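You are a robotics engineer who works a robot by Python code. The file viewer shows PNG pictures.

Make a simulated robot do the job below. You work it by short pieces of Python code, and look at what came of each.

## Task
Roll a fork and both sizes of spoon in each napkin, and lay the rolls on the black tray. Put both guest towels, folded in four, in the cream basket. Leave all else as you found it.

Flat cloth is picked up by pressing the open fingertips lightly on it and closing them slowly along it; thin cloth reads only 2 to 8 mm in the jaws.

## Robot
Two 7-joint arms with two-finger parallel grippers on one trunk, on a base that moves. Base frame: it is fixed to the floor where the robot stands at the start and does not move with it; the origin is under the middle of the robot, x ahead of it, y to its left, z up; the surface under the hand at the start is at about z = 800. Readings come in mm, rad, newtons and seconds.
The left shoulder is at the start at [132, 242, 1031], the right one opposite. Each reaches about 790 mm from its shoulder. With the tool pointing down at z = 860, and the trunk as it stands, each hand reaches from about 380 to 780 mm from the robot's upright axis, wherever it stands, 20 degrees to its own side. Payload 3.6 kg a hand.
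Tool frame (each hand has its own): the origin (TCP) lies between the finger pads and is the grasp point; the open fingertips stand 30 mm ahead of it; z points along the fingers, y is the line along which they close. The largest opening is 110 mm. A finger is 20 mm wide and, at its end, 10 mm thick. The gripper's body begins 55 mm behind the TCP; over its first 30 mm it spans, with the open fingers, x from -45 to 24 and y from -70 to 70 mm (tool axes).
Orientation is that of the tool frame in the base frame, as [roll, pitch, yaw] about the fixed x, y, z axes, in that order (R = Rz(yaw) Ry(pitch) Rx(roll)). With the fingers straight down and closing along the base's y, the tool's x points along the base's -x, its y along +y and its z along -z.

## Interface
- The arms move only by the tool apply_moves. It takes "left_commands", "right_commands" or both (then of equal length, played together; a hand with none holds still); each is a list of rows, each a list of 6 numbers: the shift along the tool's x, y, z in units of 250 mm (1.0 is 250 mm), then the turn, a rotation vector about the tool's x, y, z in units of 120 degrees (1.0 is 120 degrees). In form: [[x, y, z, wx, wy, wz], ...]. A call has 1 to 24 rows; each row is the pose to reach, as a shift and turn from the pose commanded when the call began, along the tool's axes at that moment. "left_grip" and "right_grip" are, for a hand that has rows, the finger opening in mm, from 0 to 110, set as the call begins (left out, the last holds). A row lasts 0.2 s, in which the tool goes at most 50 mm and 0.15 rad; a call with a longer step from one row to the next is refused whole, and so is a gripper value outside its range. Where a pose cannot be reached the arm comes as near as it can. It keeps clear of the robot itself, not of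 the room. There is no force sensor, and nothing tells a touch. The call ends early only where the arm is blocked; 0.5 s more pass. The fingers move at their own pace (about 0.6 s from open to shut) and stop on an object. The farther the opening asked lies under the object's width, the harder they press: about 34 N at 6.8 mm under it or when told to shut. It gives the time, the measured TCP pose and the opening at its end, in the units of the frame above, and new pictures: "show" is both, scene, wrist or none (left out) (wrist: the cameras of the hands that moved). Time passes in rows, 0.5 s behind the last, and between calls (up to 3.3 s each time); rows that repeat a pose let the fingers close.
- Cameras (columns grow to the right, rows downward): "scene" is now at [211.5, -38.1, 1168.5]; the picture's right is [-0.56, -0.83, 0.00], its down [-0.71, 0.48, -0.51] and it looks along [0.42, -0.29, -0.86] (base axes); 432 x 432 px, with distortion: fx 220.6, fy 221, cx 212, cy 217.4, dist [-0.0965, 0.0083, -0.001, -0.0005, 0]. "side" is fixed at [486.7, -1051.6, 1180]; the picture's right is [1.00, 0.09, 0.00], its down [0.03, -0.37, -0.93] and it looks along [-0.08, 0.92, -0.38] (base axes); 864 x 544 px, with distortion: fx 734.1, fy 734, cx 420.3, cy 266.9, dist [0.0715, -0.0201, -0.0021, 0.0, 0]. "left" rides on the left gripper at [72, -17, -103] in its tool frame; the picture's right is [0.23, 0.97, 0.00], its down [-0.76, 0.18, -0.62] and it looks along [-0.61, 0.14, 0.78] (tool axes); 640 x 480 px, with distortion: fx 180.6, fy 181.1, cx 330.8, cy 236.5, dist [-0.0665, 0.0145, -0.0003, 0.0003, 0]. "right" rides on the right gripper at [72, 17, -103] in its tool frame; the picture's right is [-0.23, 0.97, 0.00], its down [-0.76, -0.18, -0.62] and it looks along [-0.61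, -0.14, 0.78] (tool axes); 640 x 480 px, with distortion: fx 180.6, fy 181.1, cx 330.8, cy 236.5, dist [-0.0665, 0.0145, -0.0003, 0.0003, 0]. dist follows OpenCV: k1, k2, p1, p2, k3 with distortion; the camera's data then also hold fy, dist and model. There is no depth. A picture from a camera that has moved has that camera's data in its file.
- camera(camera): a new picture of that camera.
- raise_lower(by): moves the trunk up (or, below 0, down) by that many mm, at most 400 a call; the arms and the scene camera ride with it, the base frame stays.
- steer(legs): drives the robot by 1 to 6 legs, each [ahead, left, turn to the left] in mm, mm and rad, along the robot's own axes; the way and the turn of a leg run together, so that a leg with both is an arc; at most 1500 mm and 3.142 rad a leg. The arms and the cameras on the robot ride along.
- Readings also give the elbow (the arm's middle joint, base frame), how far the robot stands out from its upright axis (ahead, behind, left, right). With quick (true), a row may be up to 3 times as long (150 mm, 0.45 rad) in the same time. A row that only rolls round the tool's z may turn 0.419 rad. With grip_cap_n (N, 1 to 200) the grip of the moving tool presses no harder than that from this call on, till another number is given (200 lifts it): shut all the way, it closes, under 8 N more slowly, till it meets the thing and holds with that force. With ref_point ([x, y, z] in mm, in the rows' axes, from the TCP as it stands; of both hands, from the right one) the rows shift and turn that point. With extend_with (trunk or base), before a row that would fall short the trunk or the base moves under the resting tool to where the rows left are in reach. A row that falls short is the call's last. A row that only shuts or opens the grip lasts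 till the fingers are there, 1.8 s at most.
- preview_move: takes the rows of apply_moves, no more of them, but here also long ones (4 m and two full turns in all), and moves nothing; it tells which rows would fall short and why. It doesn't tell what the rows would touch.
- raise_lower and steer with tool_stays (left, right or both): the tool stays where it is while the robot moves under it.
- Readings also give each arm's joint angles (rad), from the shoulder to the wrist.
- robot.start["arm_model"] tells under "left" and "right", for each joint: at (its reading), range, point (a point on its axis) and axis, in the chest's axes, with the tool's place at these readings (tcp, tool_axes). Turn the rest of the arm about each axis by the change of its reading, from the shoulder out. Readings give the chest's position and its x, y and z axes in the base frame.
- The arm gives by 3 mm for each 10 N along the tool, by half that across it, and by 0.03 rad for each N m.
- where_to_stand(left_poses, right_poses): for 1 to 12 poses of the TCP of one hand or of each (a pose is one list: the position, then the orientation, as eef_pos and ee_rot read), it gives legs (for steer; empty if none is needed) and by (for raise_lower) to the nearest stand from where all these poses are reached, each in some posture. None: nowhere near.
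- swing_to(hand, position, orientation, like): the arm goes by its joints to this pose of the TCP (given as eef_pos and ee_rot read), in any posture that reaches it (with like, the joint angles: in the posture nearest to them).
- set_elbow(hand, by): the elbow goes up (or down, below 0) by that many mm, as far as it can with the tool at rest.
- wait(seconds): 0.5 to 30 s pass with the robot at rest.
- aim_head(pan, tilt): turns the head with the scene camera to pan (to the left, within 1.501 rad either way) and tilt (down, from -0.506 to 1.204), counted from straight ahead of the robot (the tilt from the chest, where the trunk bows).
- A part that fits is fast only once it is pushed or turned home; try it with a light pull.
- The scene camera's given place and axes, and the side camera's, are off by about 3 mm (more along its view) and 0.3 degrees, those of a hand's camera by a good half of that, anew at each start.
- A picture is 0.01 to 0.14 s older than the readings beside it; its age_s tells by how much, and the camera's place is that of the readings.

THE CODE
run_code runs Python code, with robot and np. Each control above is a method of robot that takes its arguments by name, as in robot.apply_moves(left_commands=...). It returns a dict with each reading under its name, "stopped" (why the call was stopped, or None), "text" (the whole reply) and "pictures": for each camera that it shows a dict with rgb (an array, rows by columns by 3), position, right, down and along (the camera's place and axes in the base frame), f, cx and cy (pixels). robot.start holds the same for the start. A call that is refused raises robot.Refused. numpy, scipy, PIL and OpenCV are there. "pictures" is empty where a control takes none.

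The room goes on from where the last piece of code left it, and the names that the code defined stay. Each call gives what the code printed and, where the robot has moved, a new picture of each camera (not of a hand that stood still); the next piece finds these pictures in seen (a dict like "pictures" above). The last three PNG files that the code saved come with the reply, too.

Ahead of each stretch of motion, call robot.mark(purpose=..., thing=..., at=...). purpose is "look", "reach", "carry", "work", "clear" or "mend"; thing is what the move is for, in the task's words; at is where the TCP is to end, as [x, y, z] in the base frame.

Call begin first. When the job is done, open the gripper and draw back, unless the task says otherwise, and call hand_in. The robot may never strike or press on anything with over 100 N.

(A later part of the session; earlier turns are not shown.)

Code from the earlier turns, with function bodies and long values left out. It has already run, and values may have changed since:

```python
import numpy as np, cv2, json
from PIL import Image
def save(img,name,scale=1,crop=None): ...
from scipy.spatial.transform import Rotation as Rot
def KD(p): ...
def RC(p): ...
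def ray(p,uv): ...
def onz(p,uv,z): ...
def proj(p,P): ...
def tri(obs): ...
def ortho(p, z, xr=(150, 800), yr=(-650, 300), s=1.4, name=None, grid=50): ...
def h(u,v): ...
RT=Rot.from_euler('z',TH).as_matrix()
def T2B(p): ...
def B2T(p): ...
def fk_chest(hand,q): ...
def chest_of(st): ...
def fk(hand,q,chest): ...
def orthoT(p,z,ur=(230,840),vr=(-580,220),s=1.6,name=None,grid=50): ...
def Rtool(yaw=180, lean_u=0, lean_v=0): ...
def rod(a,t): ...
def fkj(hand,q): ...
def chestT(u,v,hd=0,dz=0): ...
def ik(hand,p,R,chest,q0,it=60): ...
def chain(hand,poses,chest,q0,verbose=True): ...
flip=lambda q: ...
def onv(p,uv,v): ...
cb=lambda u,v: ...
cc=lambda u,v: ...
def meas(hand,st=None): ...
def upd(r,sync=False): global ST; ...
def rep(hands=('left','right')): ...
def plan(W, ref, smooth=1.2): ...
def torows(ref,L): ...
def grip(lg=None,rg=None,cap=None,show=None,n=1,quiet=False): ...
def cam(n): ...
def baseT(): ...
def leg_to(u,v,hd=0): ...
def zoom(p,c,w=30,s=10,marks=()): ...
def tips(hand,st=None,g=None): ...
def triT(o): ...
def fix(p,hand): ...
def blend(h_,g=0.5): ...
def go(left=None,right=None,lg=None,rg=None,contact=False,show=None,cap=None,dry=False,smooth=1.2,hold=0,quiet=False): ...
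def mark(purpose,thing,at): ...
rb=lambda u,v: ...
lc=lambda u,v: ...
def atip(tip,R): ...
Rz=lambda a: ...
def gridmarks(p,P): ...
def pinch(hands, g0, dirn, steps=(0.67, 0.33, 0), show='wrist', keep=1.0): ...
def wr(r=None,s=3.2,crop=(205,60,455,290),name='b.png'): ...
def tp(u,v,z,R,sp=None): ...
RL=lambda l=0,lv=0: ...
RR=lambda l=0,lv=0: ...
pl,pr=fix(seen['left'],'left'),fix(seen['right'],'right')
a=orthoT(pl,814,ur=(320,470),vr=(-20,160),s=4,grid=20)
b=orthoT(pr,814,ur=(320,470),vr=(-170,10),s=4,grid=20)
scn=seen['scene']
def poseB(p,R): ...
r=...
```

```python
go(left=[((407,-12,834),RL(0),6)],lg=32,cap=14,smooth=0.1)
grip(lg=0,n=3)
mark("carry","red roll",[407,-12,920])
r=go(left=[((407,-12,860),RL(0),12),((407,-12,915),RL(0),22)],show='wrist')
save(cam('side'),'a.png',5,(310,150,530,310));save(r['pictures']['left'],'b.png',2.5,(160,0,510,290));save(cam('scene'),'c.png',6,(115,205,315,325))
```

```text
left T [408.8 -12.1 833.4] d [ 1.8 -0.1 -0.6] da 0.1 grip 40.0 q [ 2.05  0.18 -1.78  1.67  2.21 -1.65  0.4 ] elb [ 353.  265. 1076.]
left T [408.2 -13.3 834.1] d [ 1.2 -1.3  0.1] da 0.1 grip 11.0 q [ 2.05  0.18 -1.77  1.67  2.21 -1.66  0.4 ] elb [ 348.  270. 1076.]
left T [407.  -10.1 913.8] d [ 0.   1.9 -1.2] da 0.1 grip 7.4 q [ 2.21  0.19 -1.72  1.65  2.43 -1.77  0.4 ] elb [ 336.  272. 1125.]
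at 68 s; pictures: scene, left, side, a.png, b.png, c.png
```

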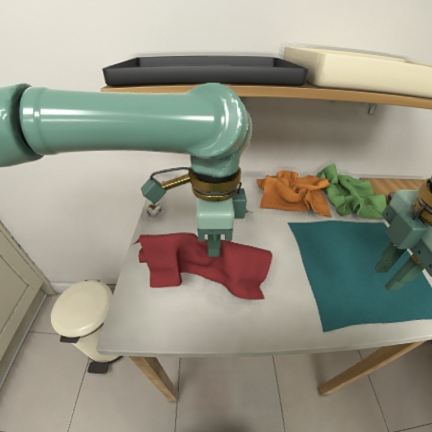

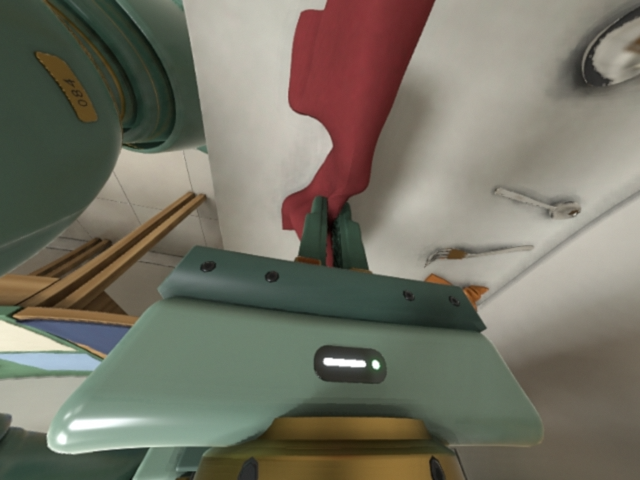

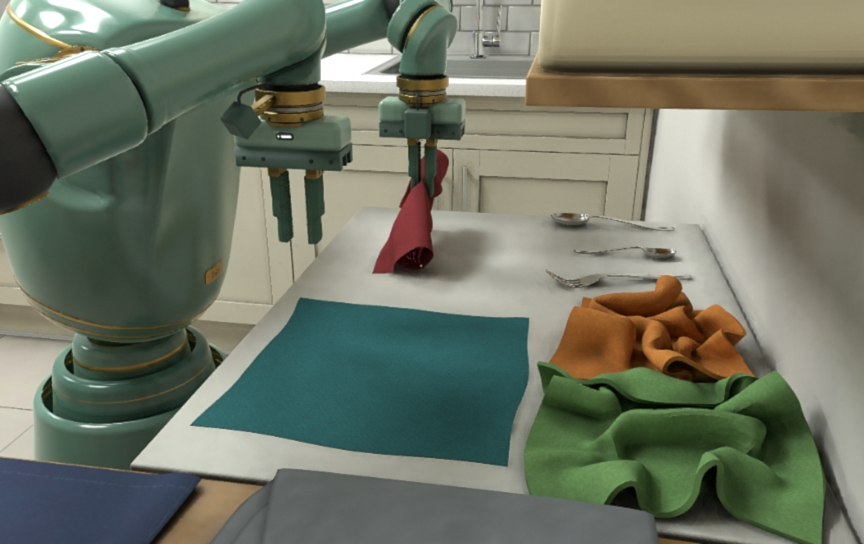

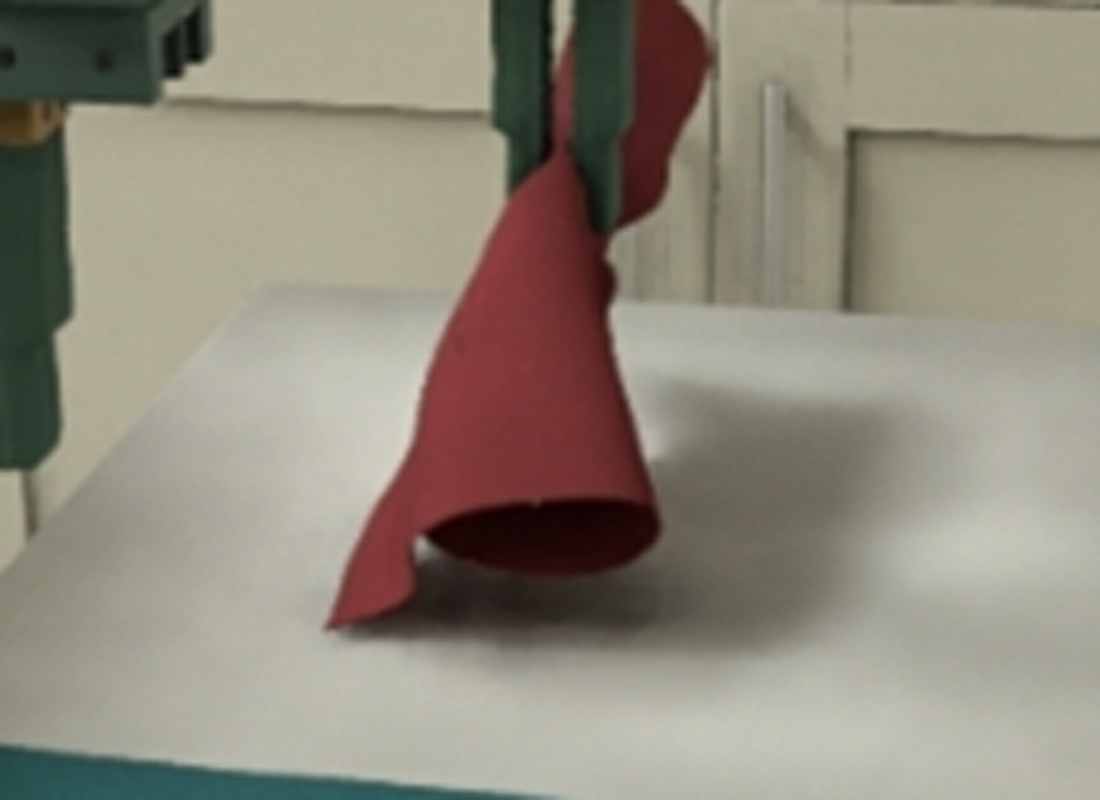

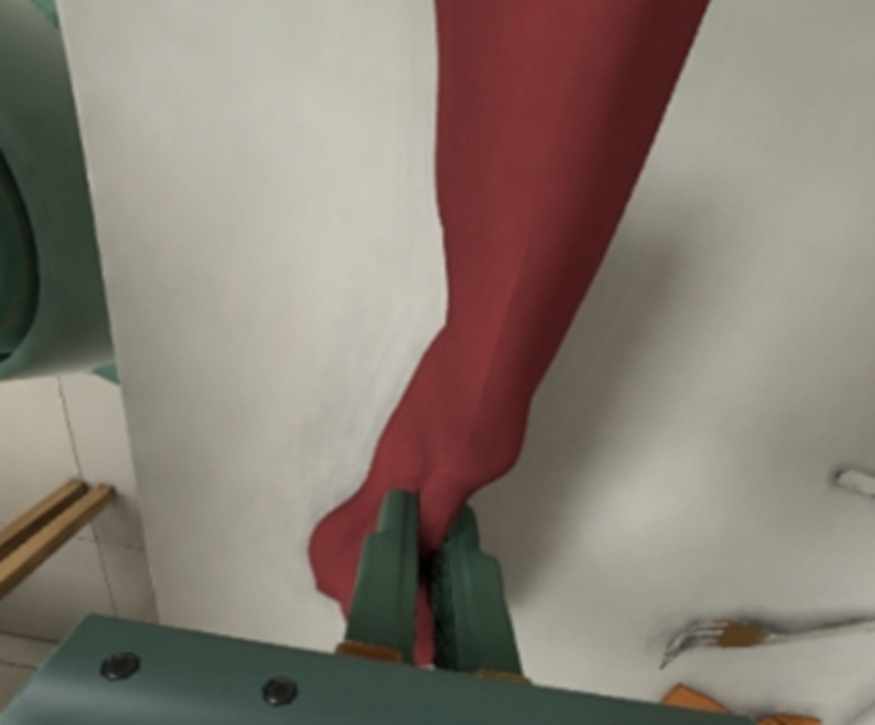

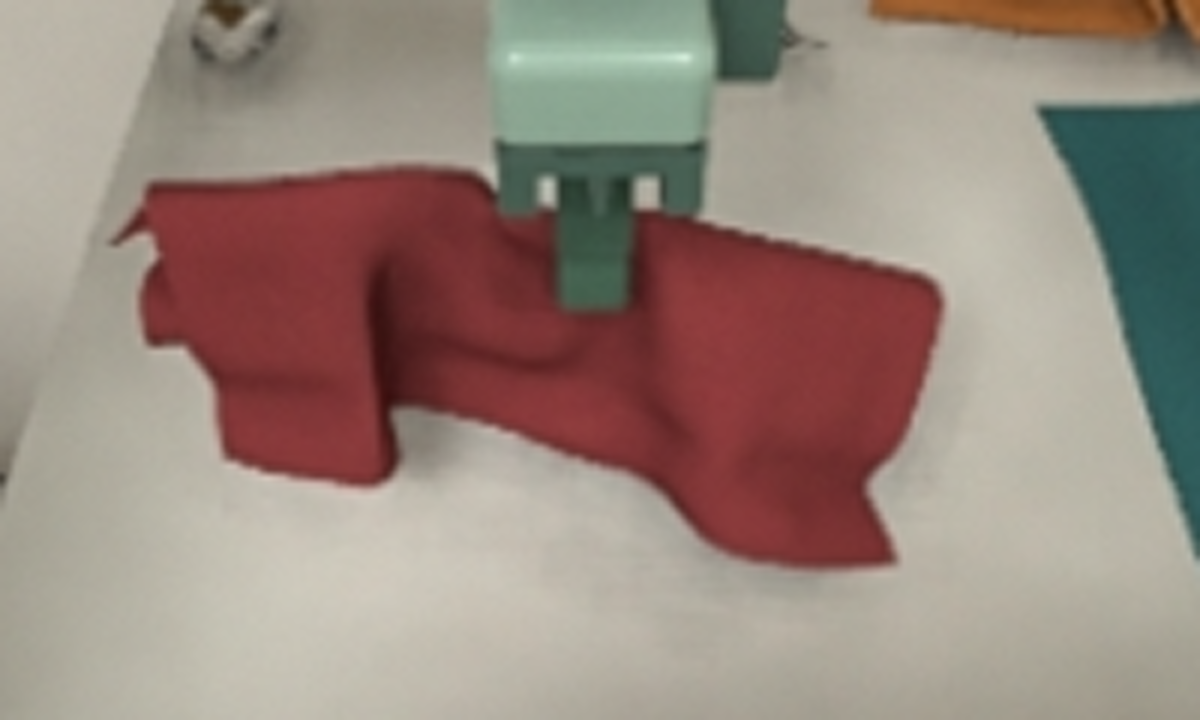

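```python
save(cam('side'),'a.png',6,(340,140,500,290));save(cam('scene'),'c.png',6,(115,205,315,325));save(cam('left'),'b.png',2.5,(160,0,510,290))
```

```text
at 69 s; pictures: a.png, c.png, b.png
```

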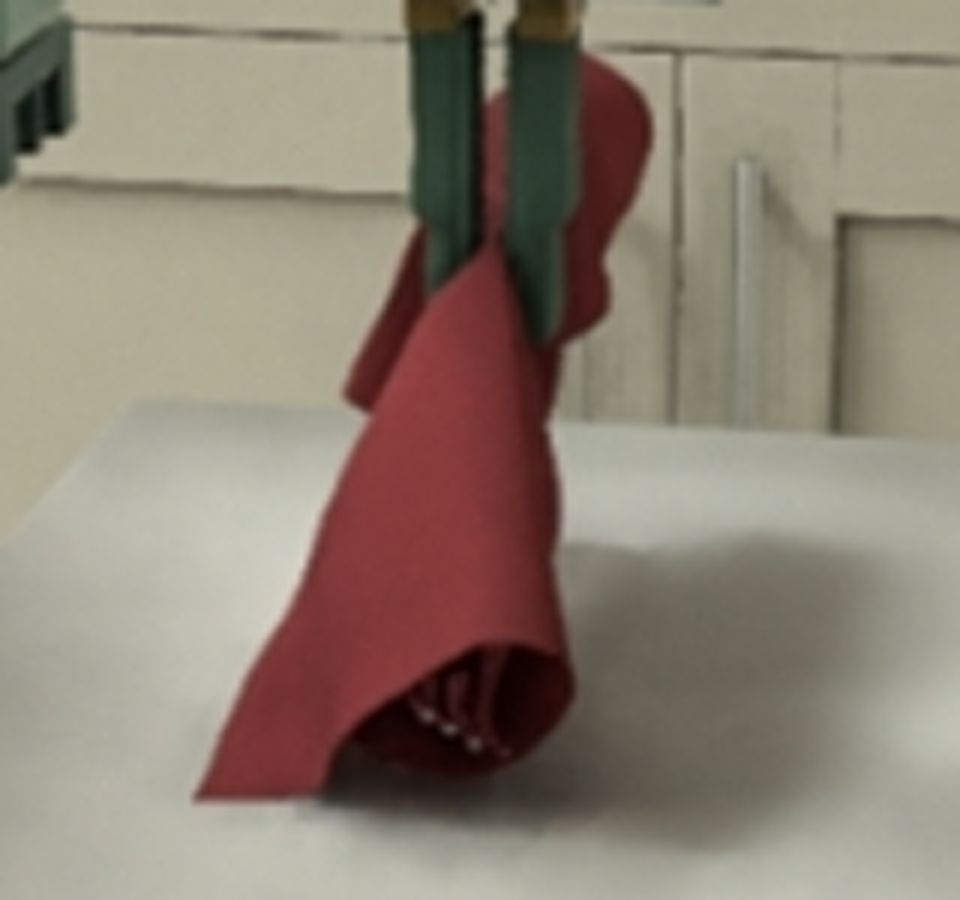

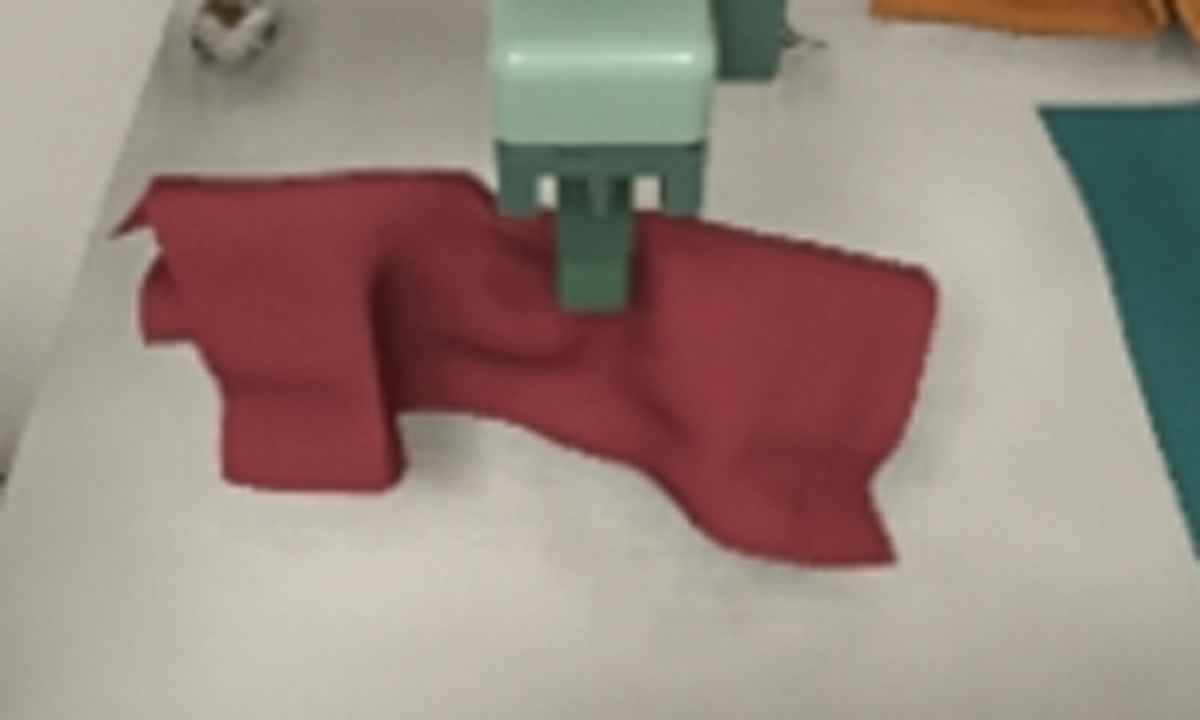

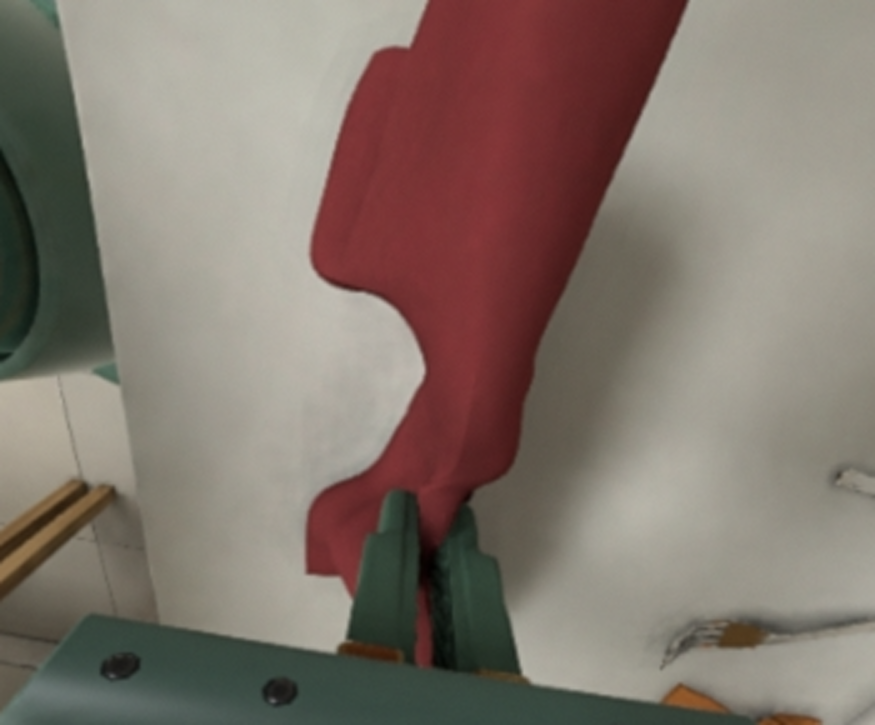

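```python
mark("mend","red roll",[372,0,836])
r=go(left=[tp(420,-11,880,RL(0,-20),8)],show='wrist')
save(cam('side'),'a.png',6,(340,140,500,290));save(cam('scene'),'c.png',6,(115,205,315,325))
```

```text
left T [ 4.186e+02 -3.000e-01  9.097e+02] d [-1.4  0.4  1.5] da 0.2 grip 6.2 q [ 2.02  0.42 -1.55  1.79  2.22 -1.52  0.24] elb [ 336.  341. 1071.]
at 70 s; pictures: scene, left, side, a.png, c.png
```

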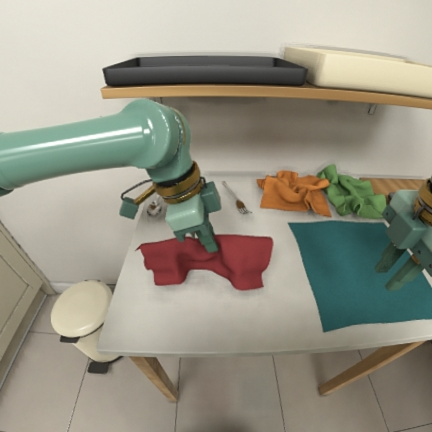

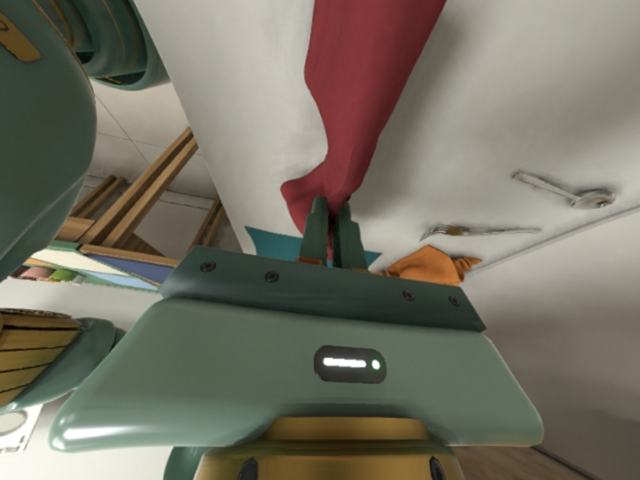

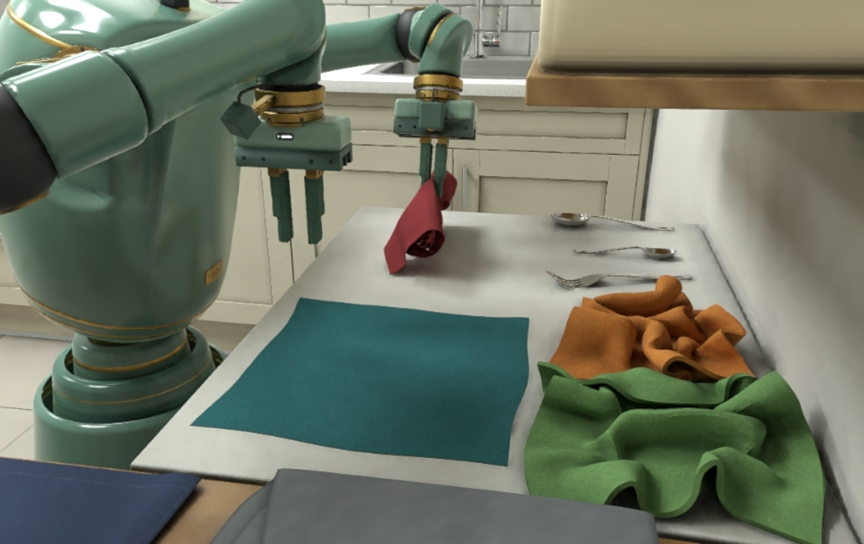

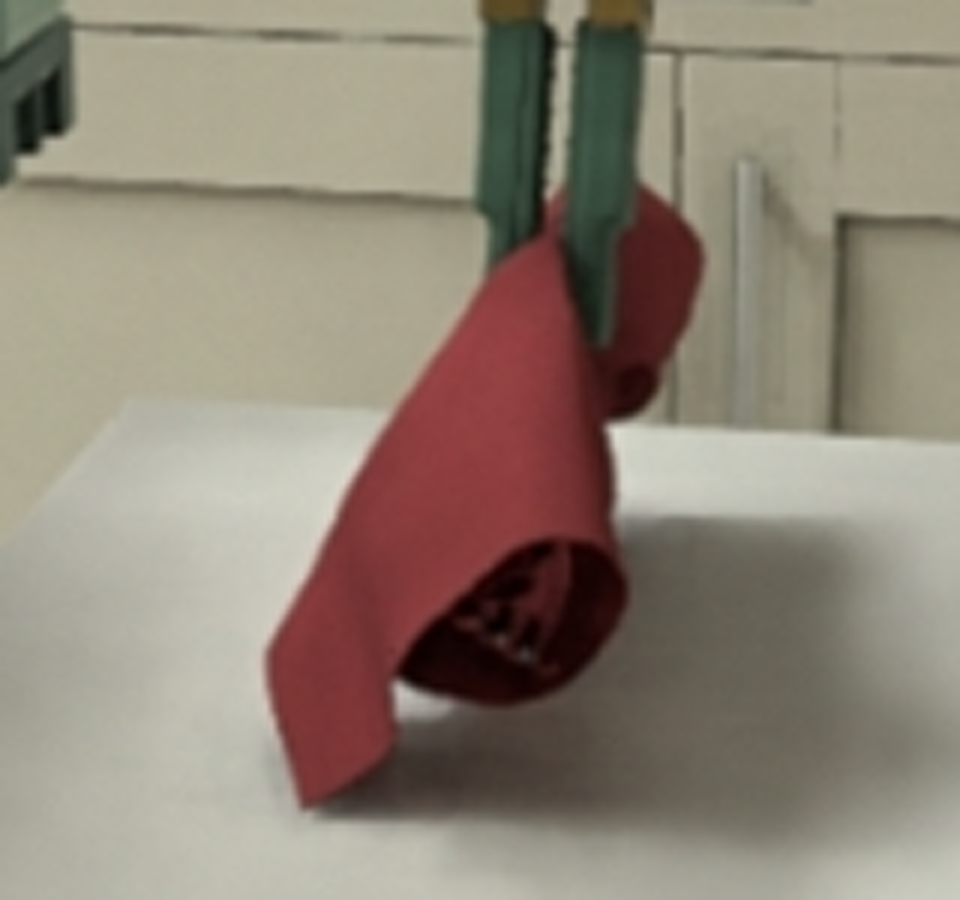

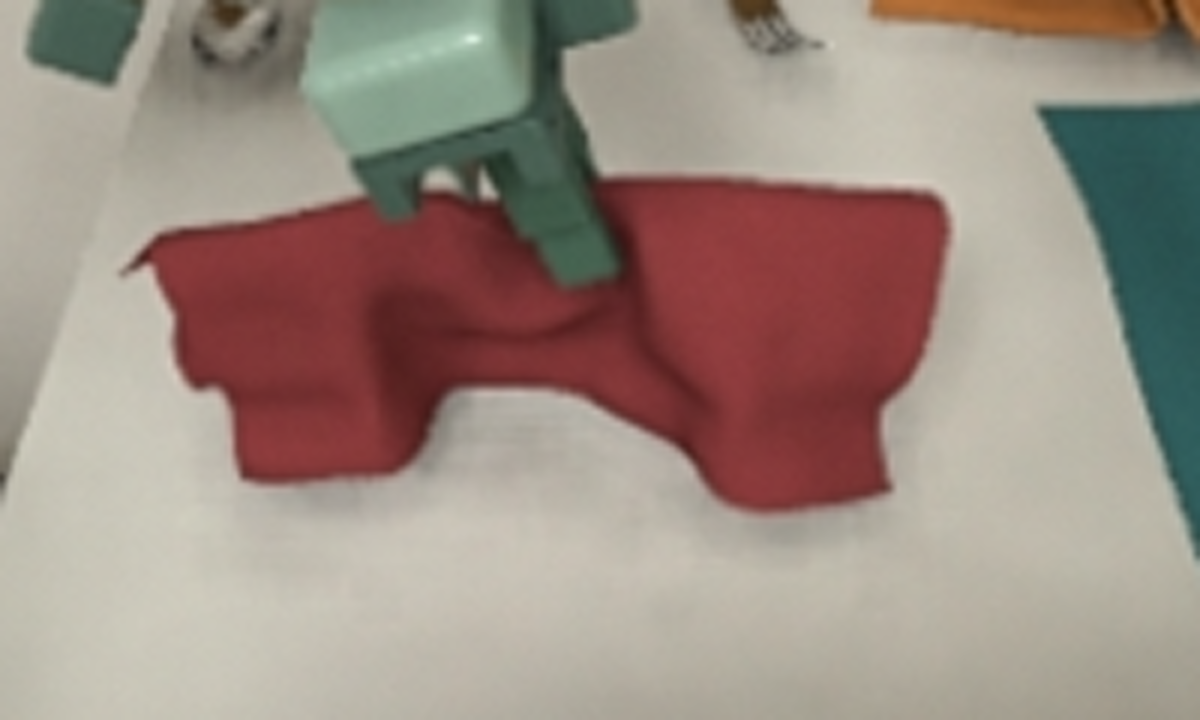

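```python
r=go(left=[tp(418,-11,862,RL(2,-20),10),tp(392,-11,846,RL(8,-19),12),tp(366,-11,830,RL(15,-16),12),tp(354,-11,816,RL(20,-10),10)],show='wrist')
save(cam('side'),'a.png',6,(310,160,490,300));save(cam('scene'),'c.png',6,(115,225,315,335));save(r['pictures']['left'],'b.png',2.5,(160,0,510,290))
```

```text
left T [343.8  -5.9 844.3] d [0.  0.2 0.5] da 0.5 grip 5.7 q [ 2.1   0.27 -1.79  2.22  1.69 -1.56  0.94] elb [ 344.  296. 1091.]
at 77 s; pictures: scene, left, side, a.png, c.png, b.png
```

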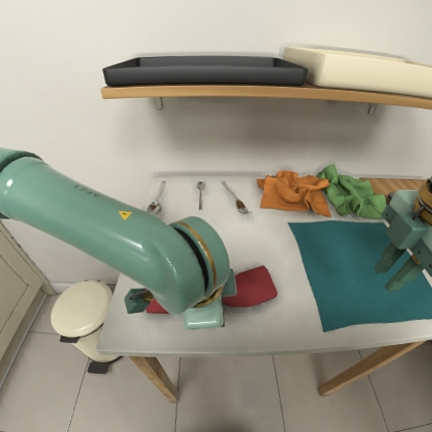

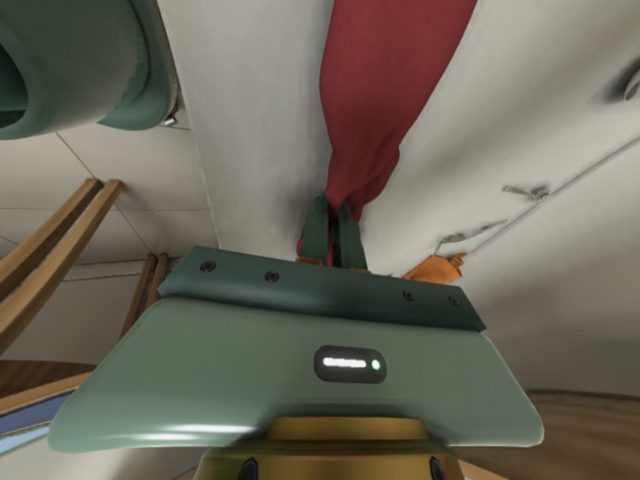

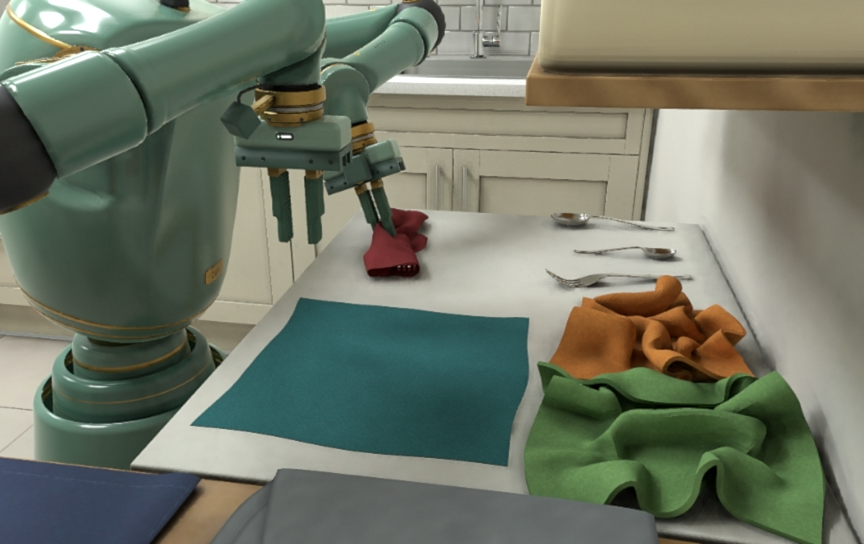

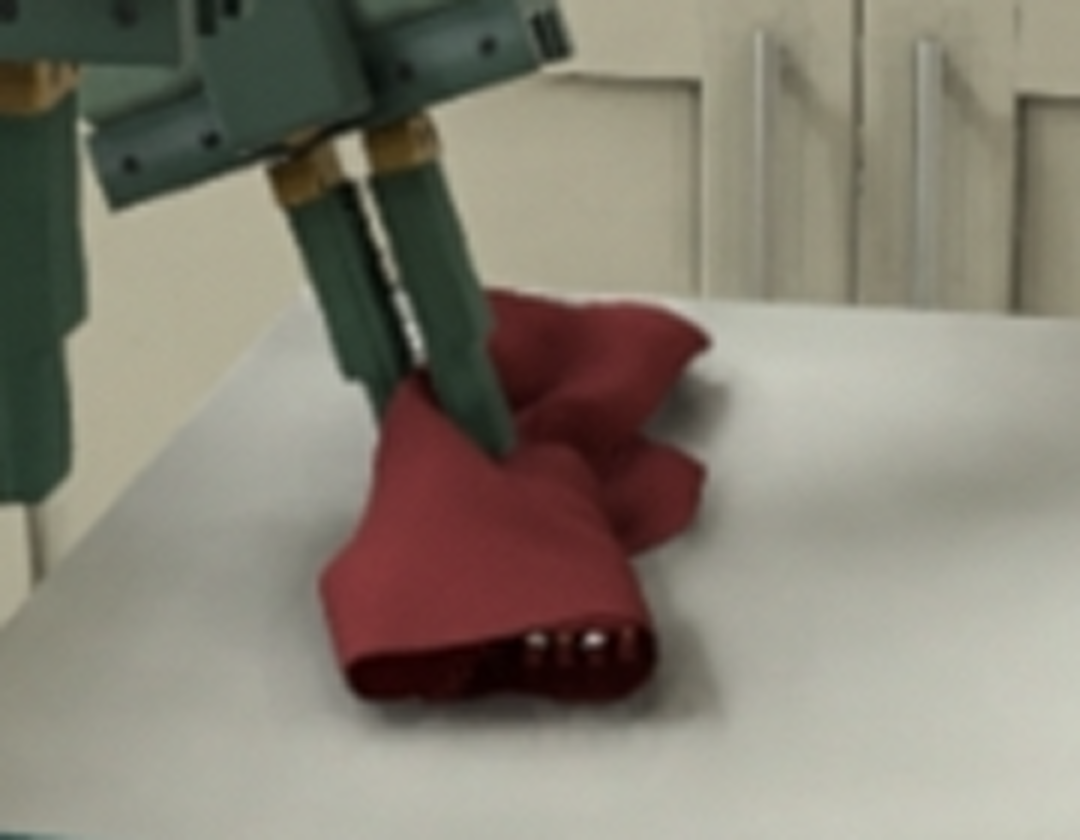

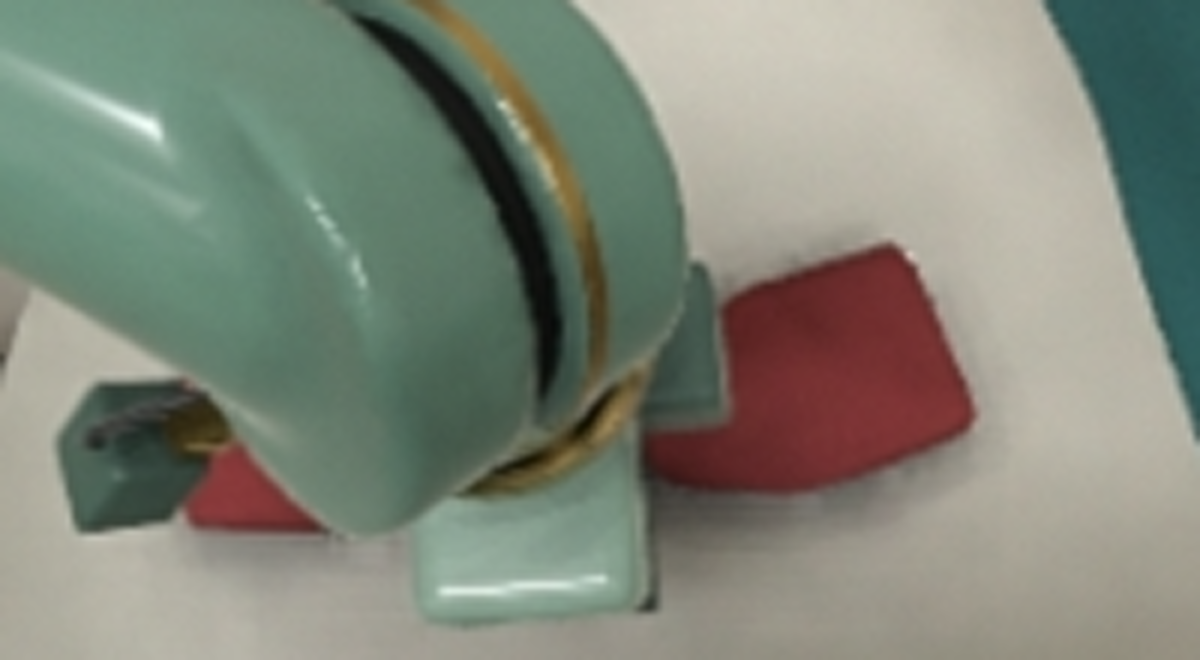

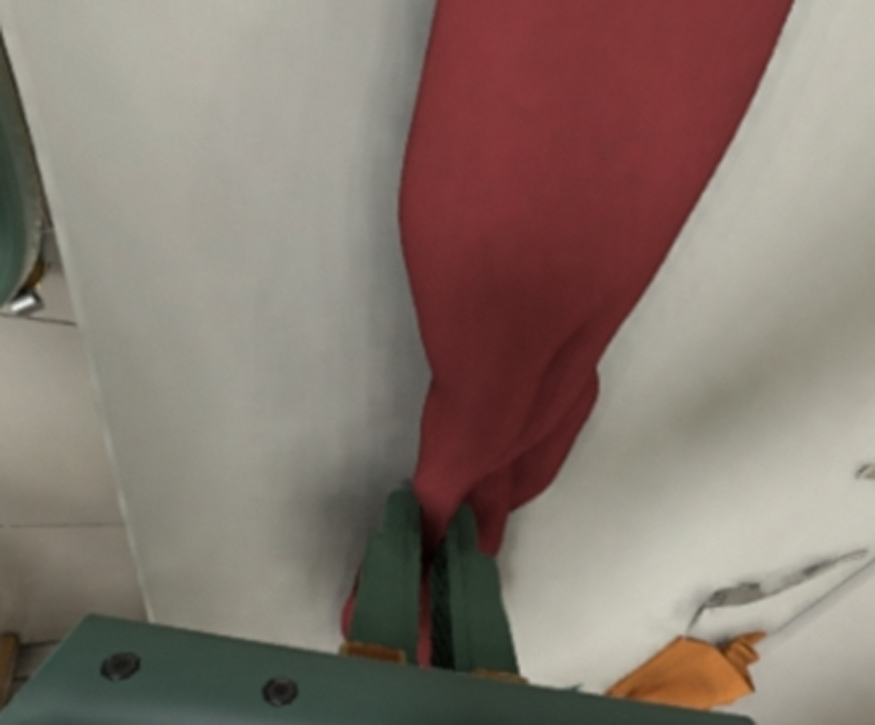

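```python
go(left=[tp(367,-11,816,RL(10,-8),8)],quiet=True)
mark("clear","red roll",[385,65,900])
grip(lg=40,quiet=True)
r=go(left=[tp(366,-8,850,RL(5,-5),18),tp(380,66,872,RL(0),35)],show='wrist')
save(cam('side'),'a.png',6,(310,160,490,300));save(cam('scene'),'c.png',6,(115,225,315,335));save(r['pictures']['left'],'b.png',2.5,(160,0,510,290))
```

```text
left T [382.9  65.9 901.5] d [ 2.9 -0.1 -0.5] da 0.3 grip 39.8 q [ 2.21  0.44 -1.73  1.94  2.38 -1.75  0.43] elb [ 319.  348. 1122.]
at 81 s; pictures: scene, left, side, a.png, c.png, b.png
```

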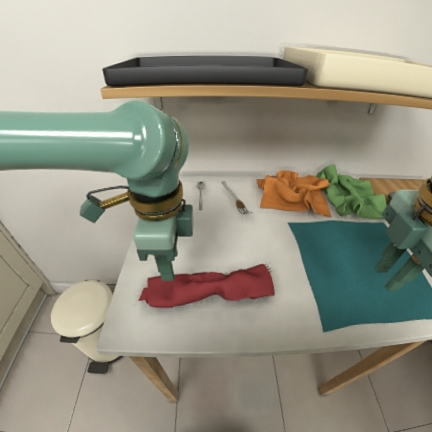

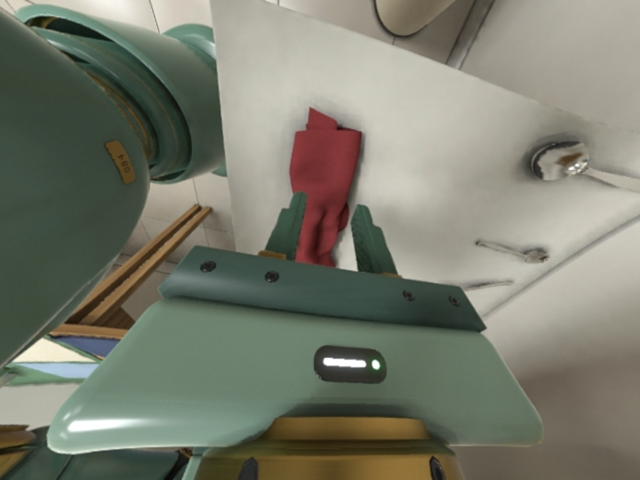

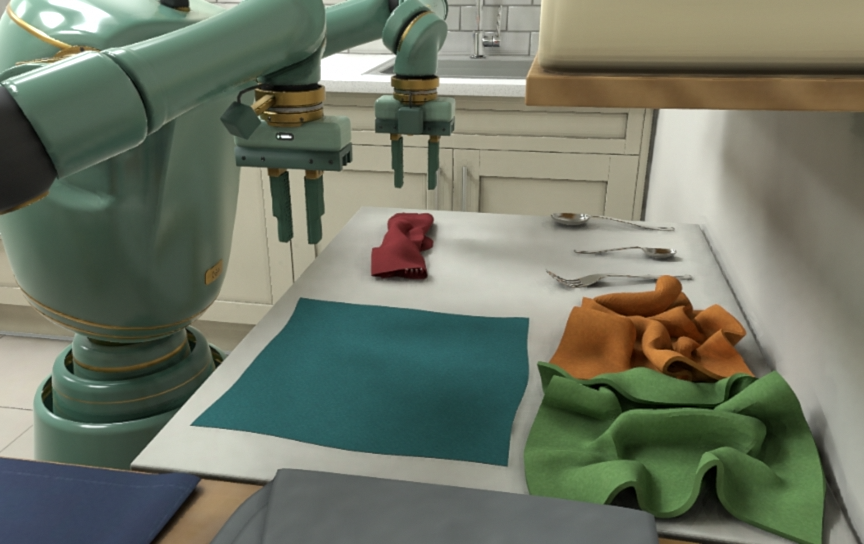

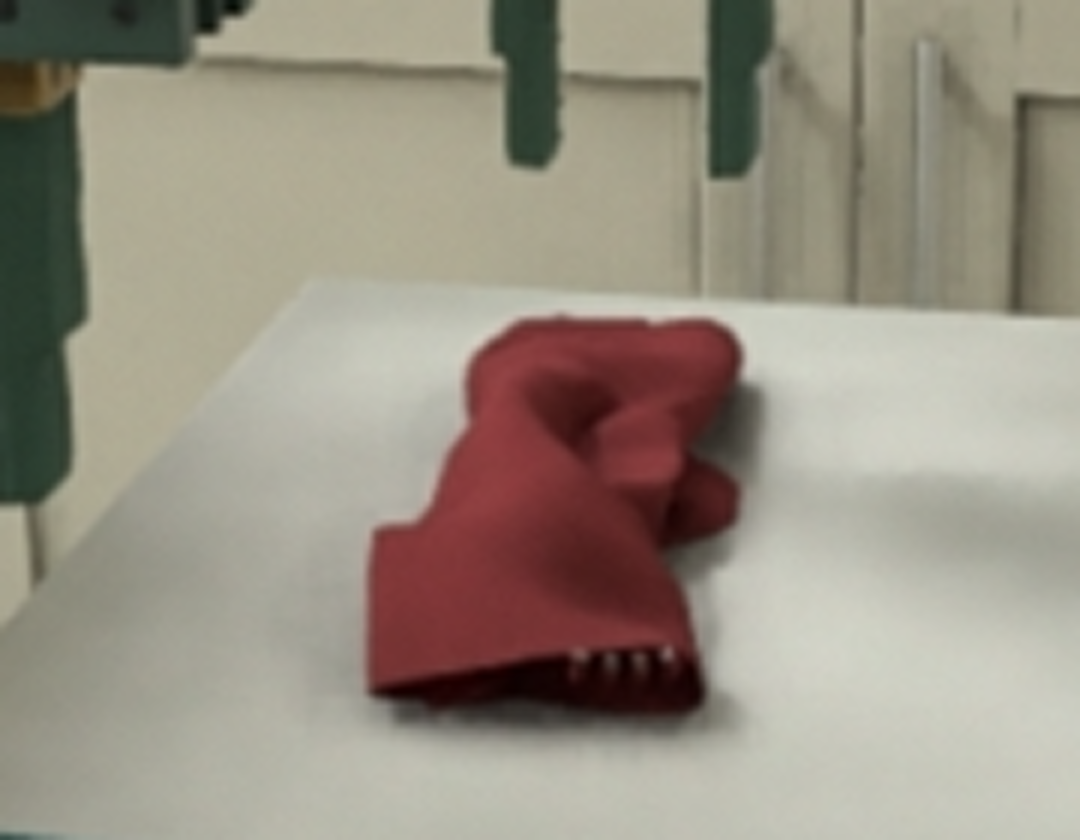

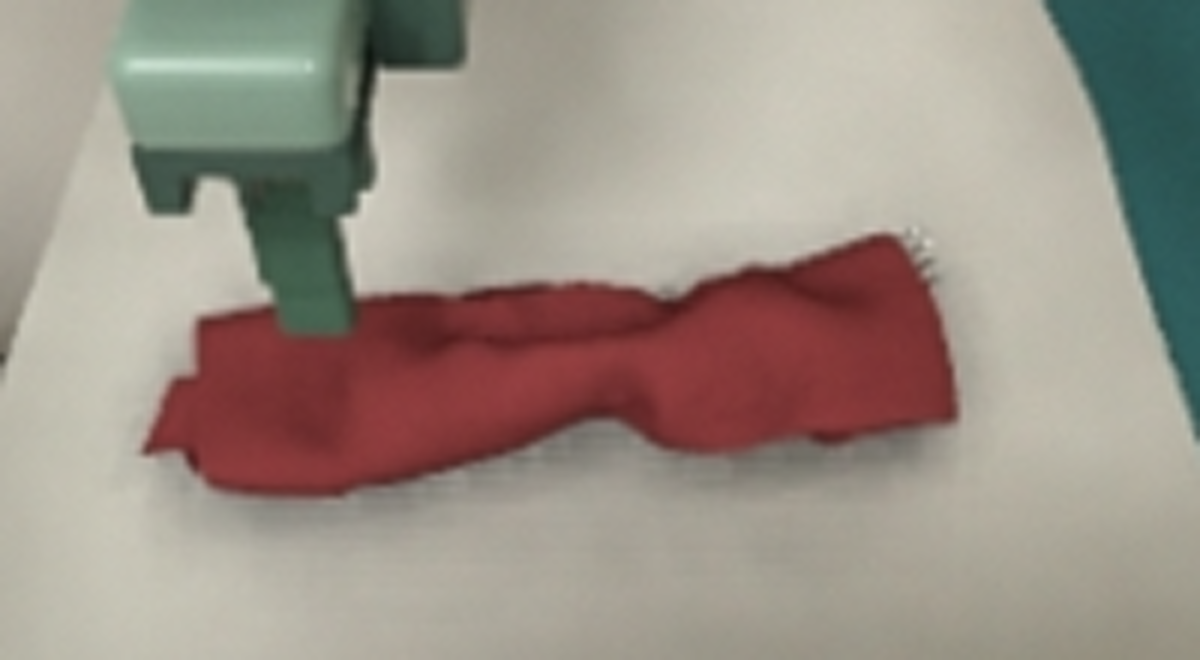

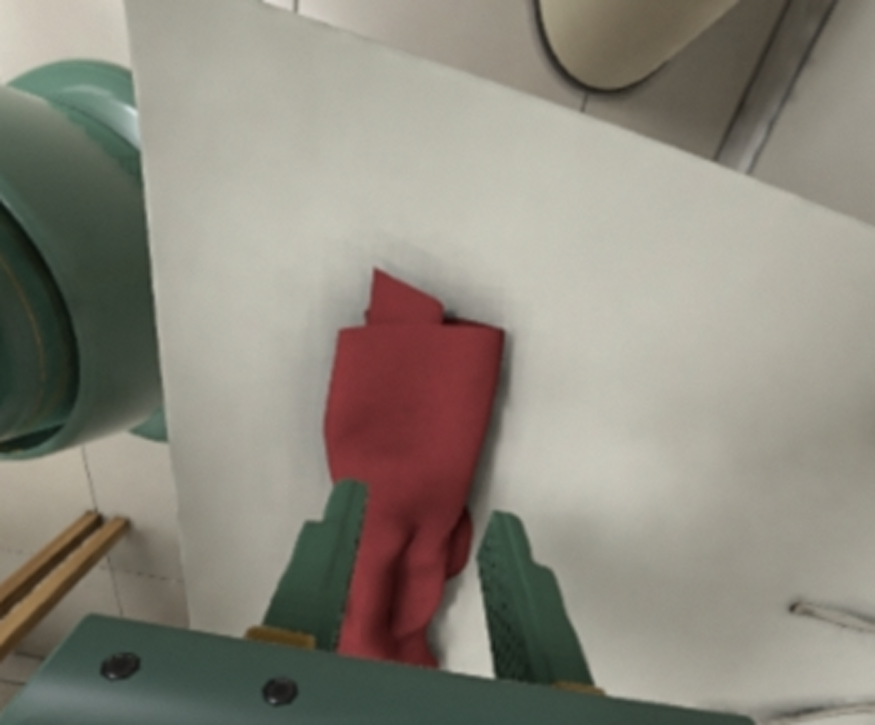

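```python
a=orthoT(cam('scene'),812,ur=(310,470),vr=(-170,170),s=4,grid=20);b=orthoT(fix(cam('left'),'left'),812,ur=(310,470),vr=(-170,170),s=4,grid=20)
Image.fromarray(np.vstack([a,b])).save('a.png')
sdn=cam('side');Image.fromarray(zoom(sdn,(402,255),40,12,gridmarks(sdn,[(u,-125,z) for u in(360,380,400,420) for z in(800,820)]))).save('b.png')
```

```text
at 81 s; pictures: a.png, b.png
```

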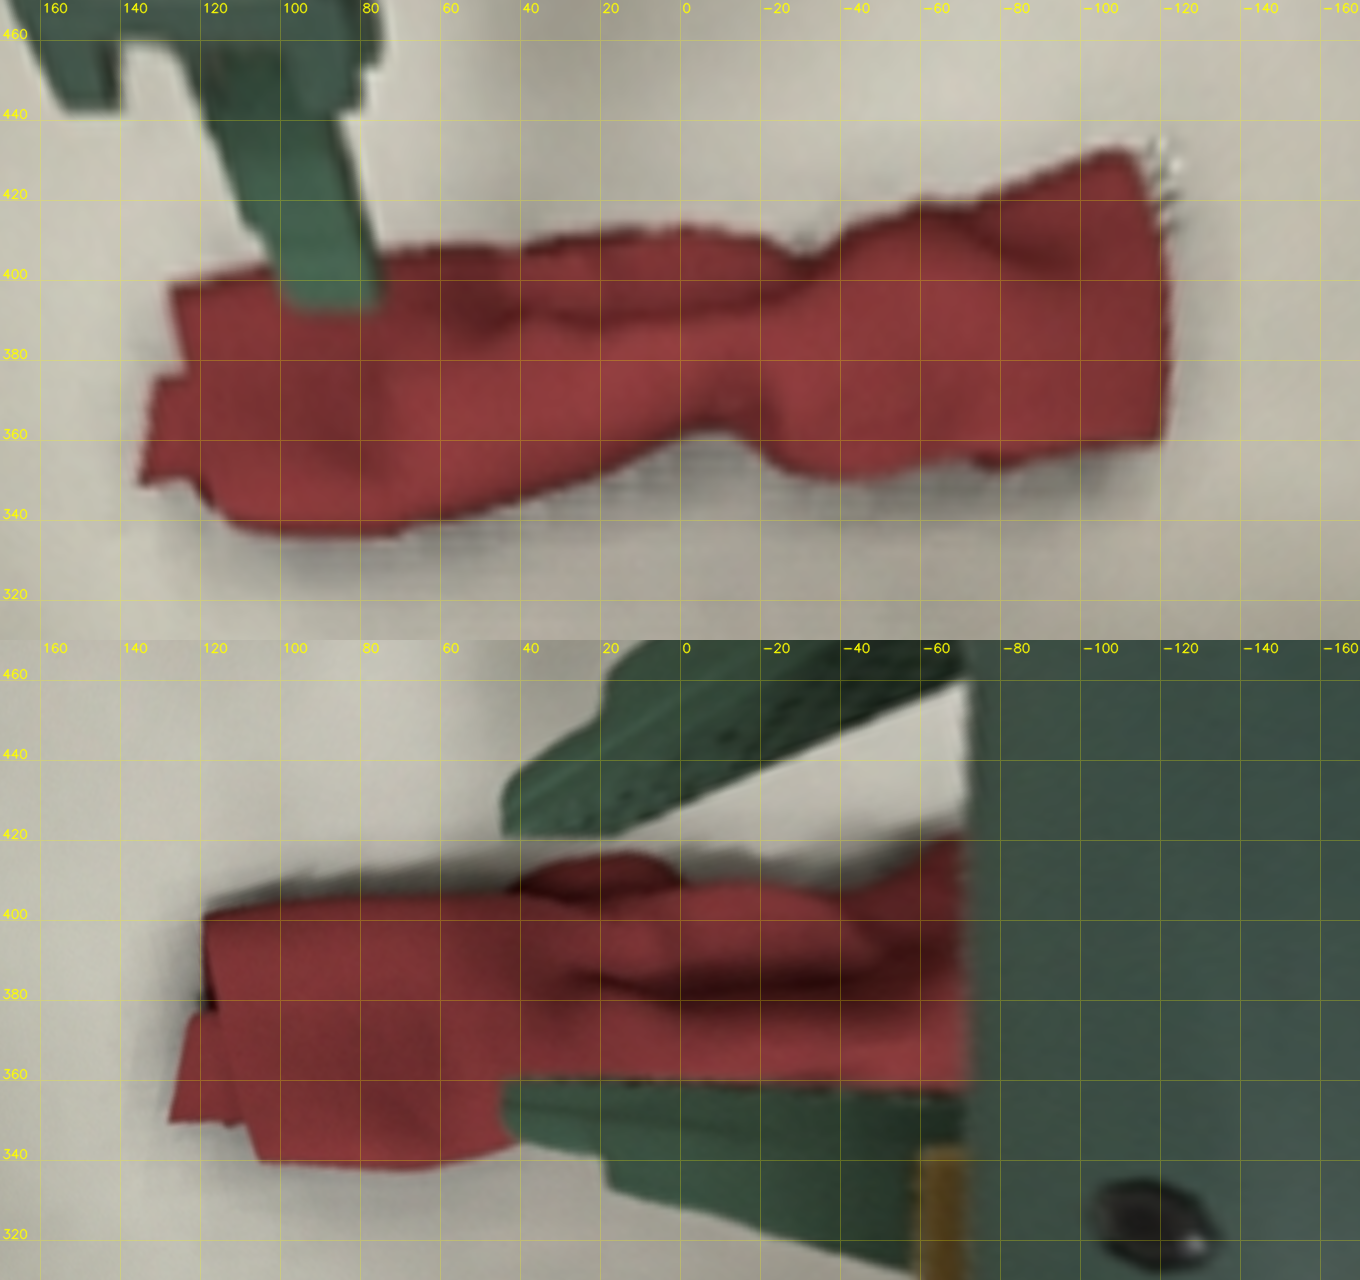

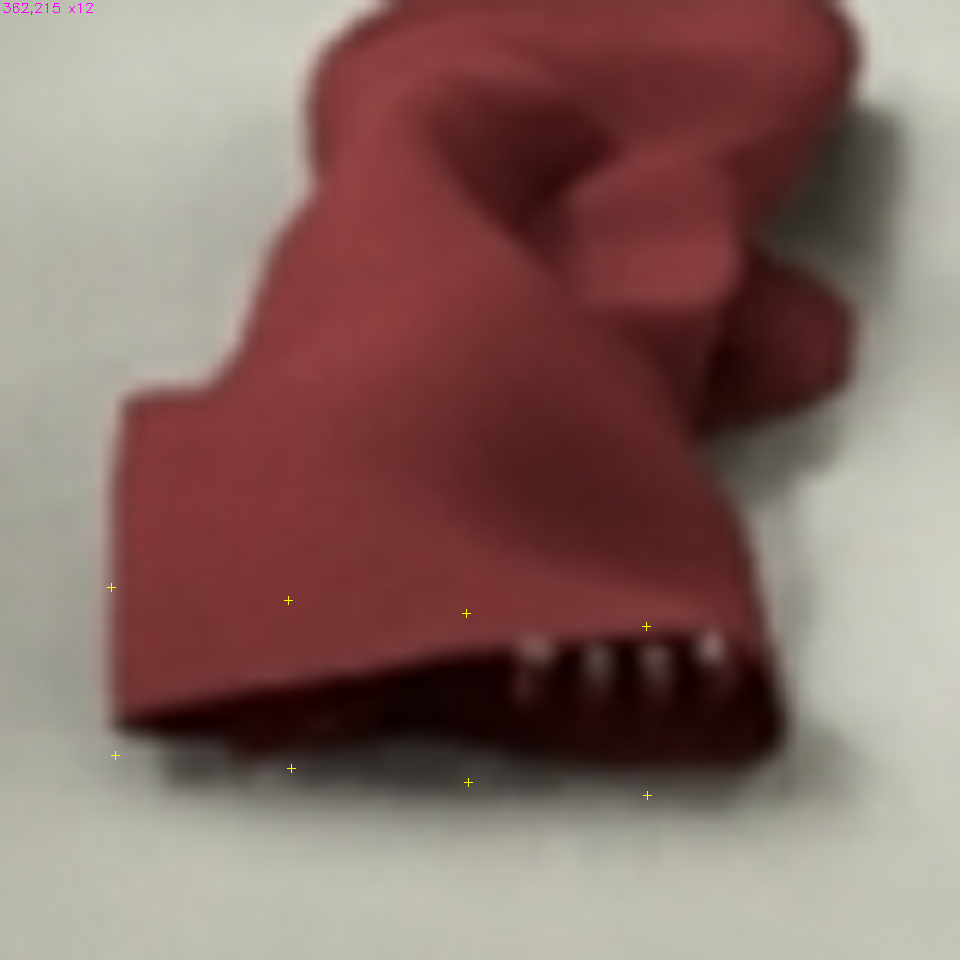

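```python
mark("reach","red roll",[380,-5,832])
Ya=Rz(5)
r=go(left=[((378,66,895),Ya@RL(0)),((373,66,875),Ya@RL(0)),((372,66,845),Ya@RL(0),22),((372,66,831.5),Ya@RL(0),9)],
     right=[((370,-130,905),Ya@RR(0)),((386,-70,880),Ya@RR(0)),((387,-70,845),Ya@RR(0),22),((387,-70,831.5),Ya@RR(0),9)],lg=84,rg=84,show='wrist')
wr(r,name='c.png')
go(left=[((374,66,831.5),Ya@RL(0),5)],right=[((390,-70,831.5),Ya@RR(0),5)],lg=0,rg=0,cap=20,contact=True,hold=5)
r=grip(0,0,show='wrist')
wr(r);save(cam('side'),'a.png',6,(310,160,490,300))
```

```text
left T [372.4  64.3 831.5] d [ 0.4 -1.7  0. ] da 0.2 grip 83.6 q [ 2.08  0.44 -1.81  2.    2.15 -1.62  0.54] elb [ 335.  349. 1081.]
right T [389.3 -71.6 831.6] d [ 2.3 -1.6  0.1] da 0.2 grip 83.9 q [ 1.76  0.45 -1.45  1.94 -2.35  2.06  2.26] elb [ 331. -354.  997.]
left T [374.1  65.6 831.8] d [ 0.1 -0.4  0.3] da 0.4 grip 24.8 q [ 2.08  0.44 -1.81  1.99  2.14 -1.62  0.54] elb [ 331.  346. 1076.]
right T [392.2 -70.7 833.9] d [ 2.2 -0.7  2.4] da 0.2 grip 27.2 q [ 1.77  0.45 -1.46  1.93 -2.35  2.05  2.25] elb [ 332. -356.  997.]
left T [374.   65.8 829.9] d [-0.  -0.2 -1.6] da 0.6 grip 7.6 q [ 2.08  0.43 -1.81  1.99  2.16 -1.63  0.52] elb [ 333.  346. 1080.]
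right T [392.1 -70.6 834. ] d [ 2.1 -0.6  2.5] da 0.5 grip 18.0 q [ 1.76  0.45 -1.45  1.93 -2.35  2.05  2.26] elb [ 332. -356.  997.]
at 87 s; pictures: scene, right, left, side, c.png, b.png, a.png
```

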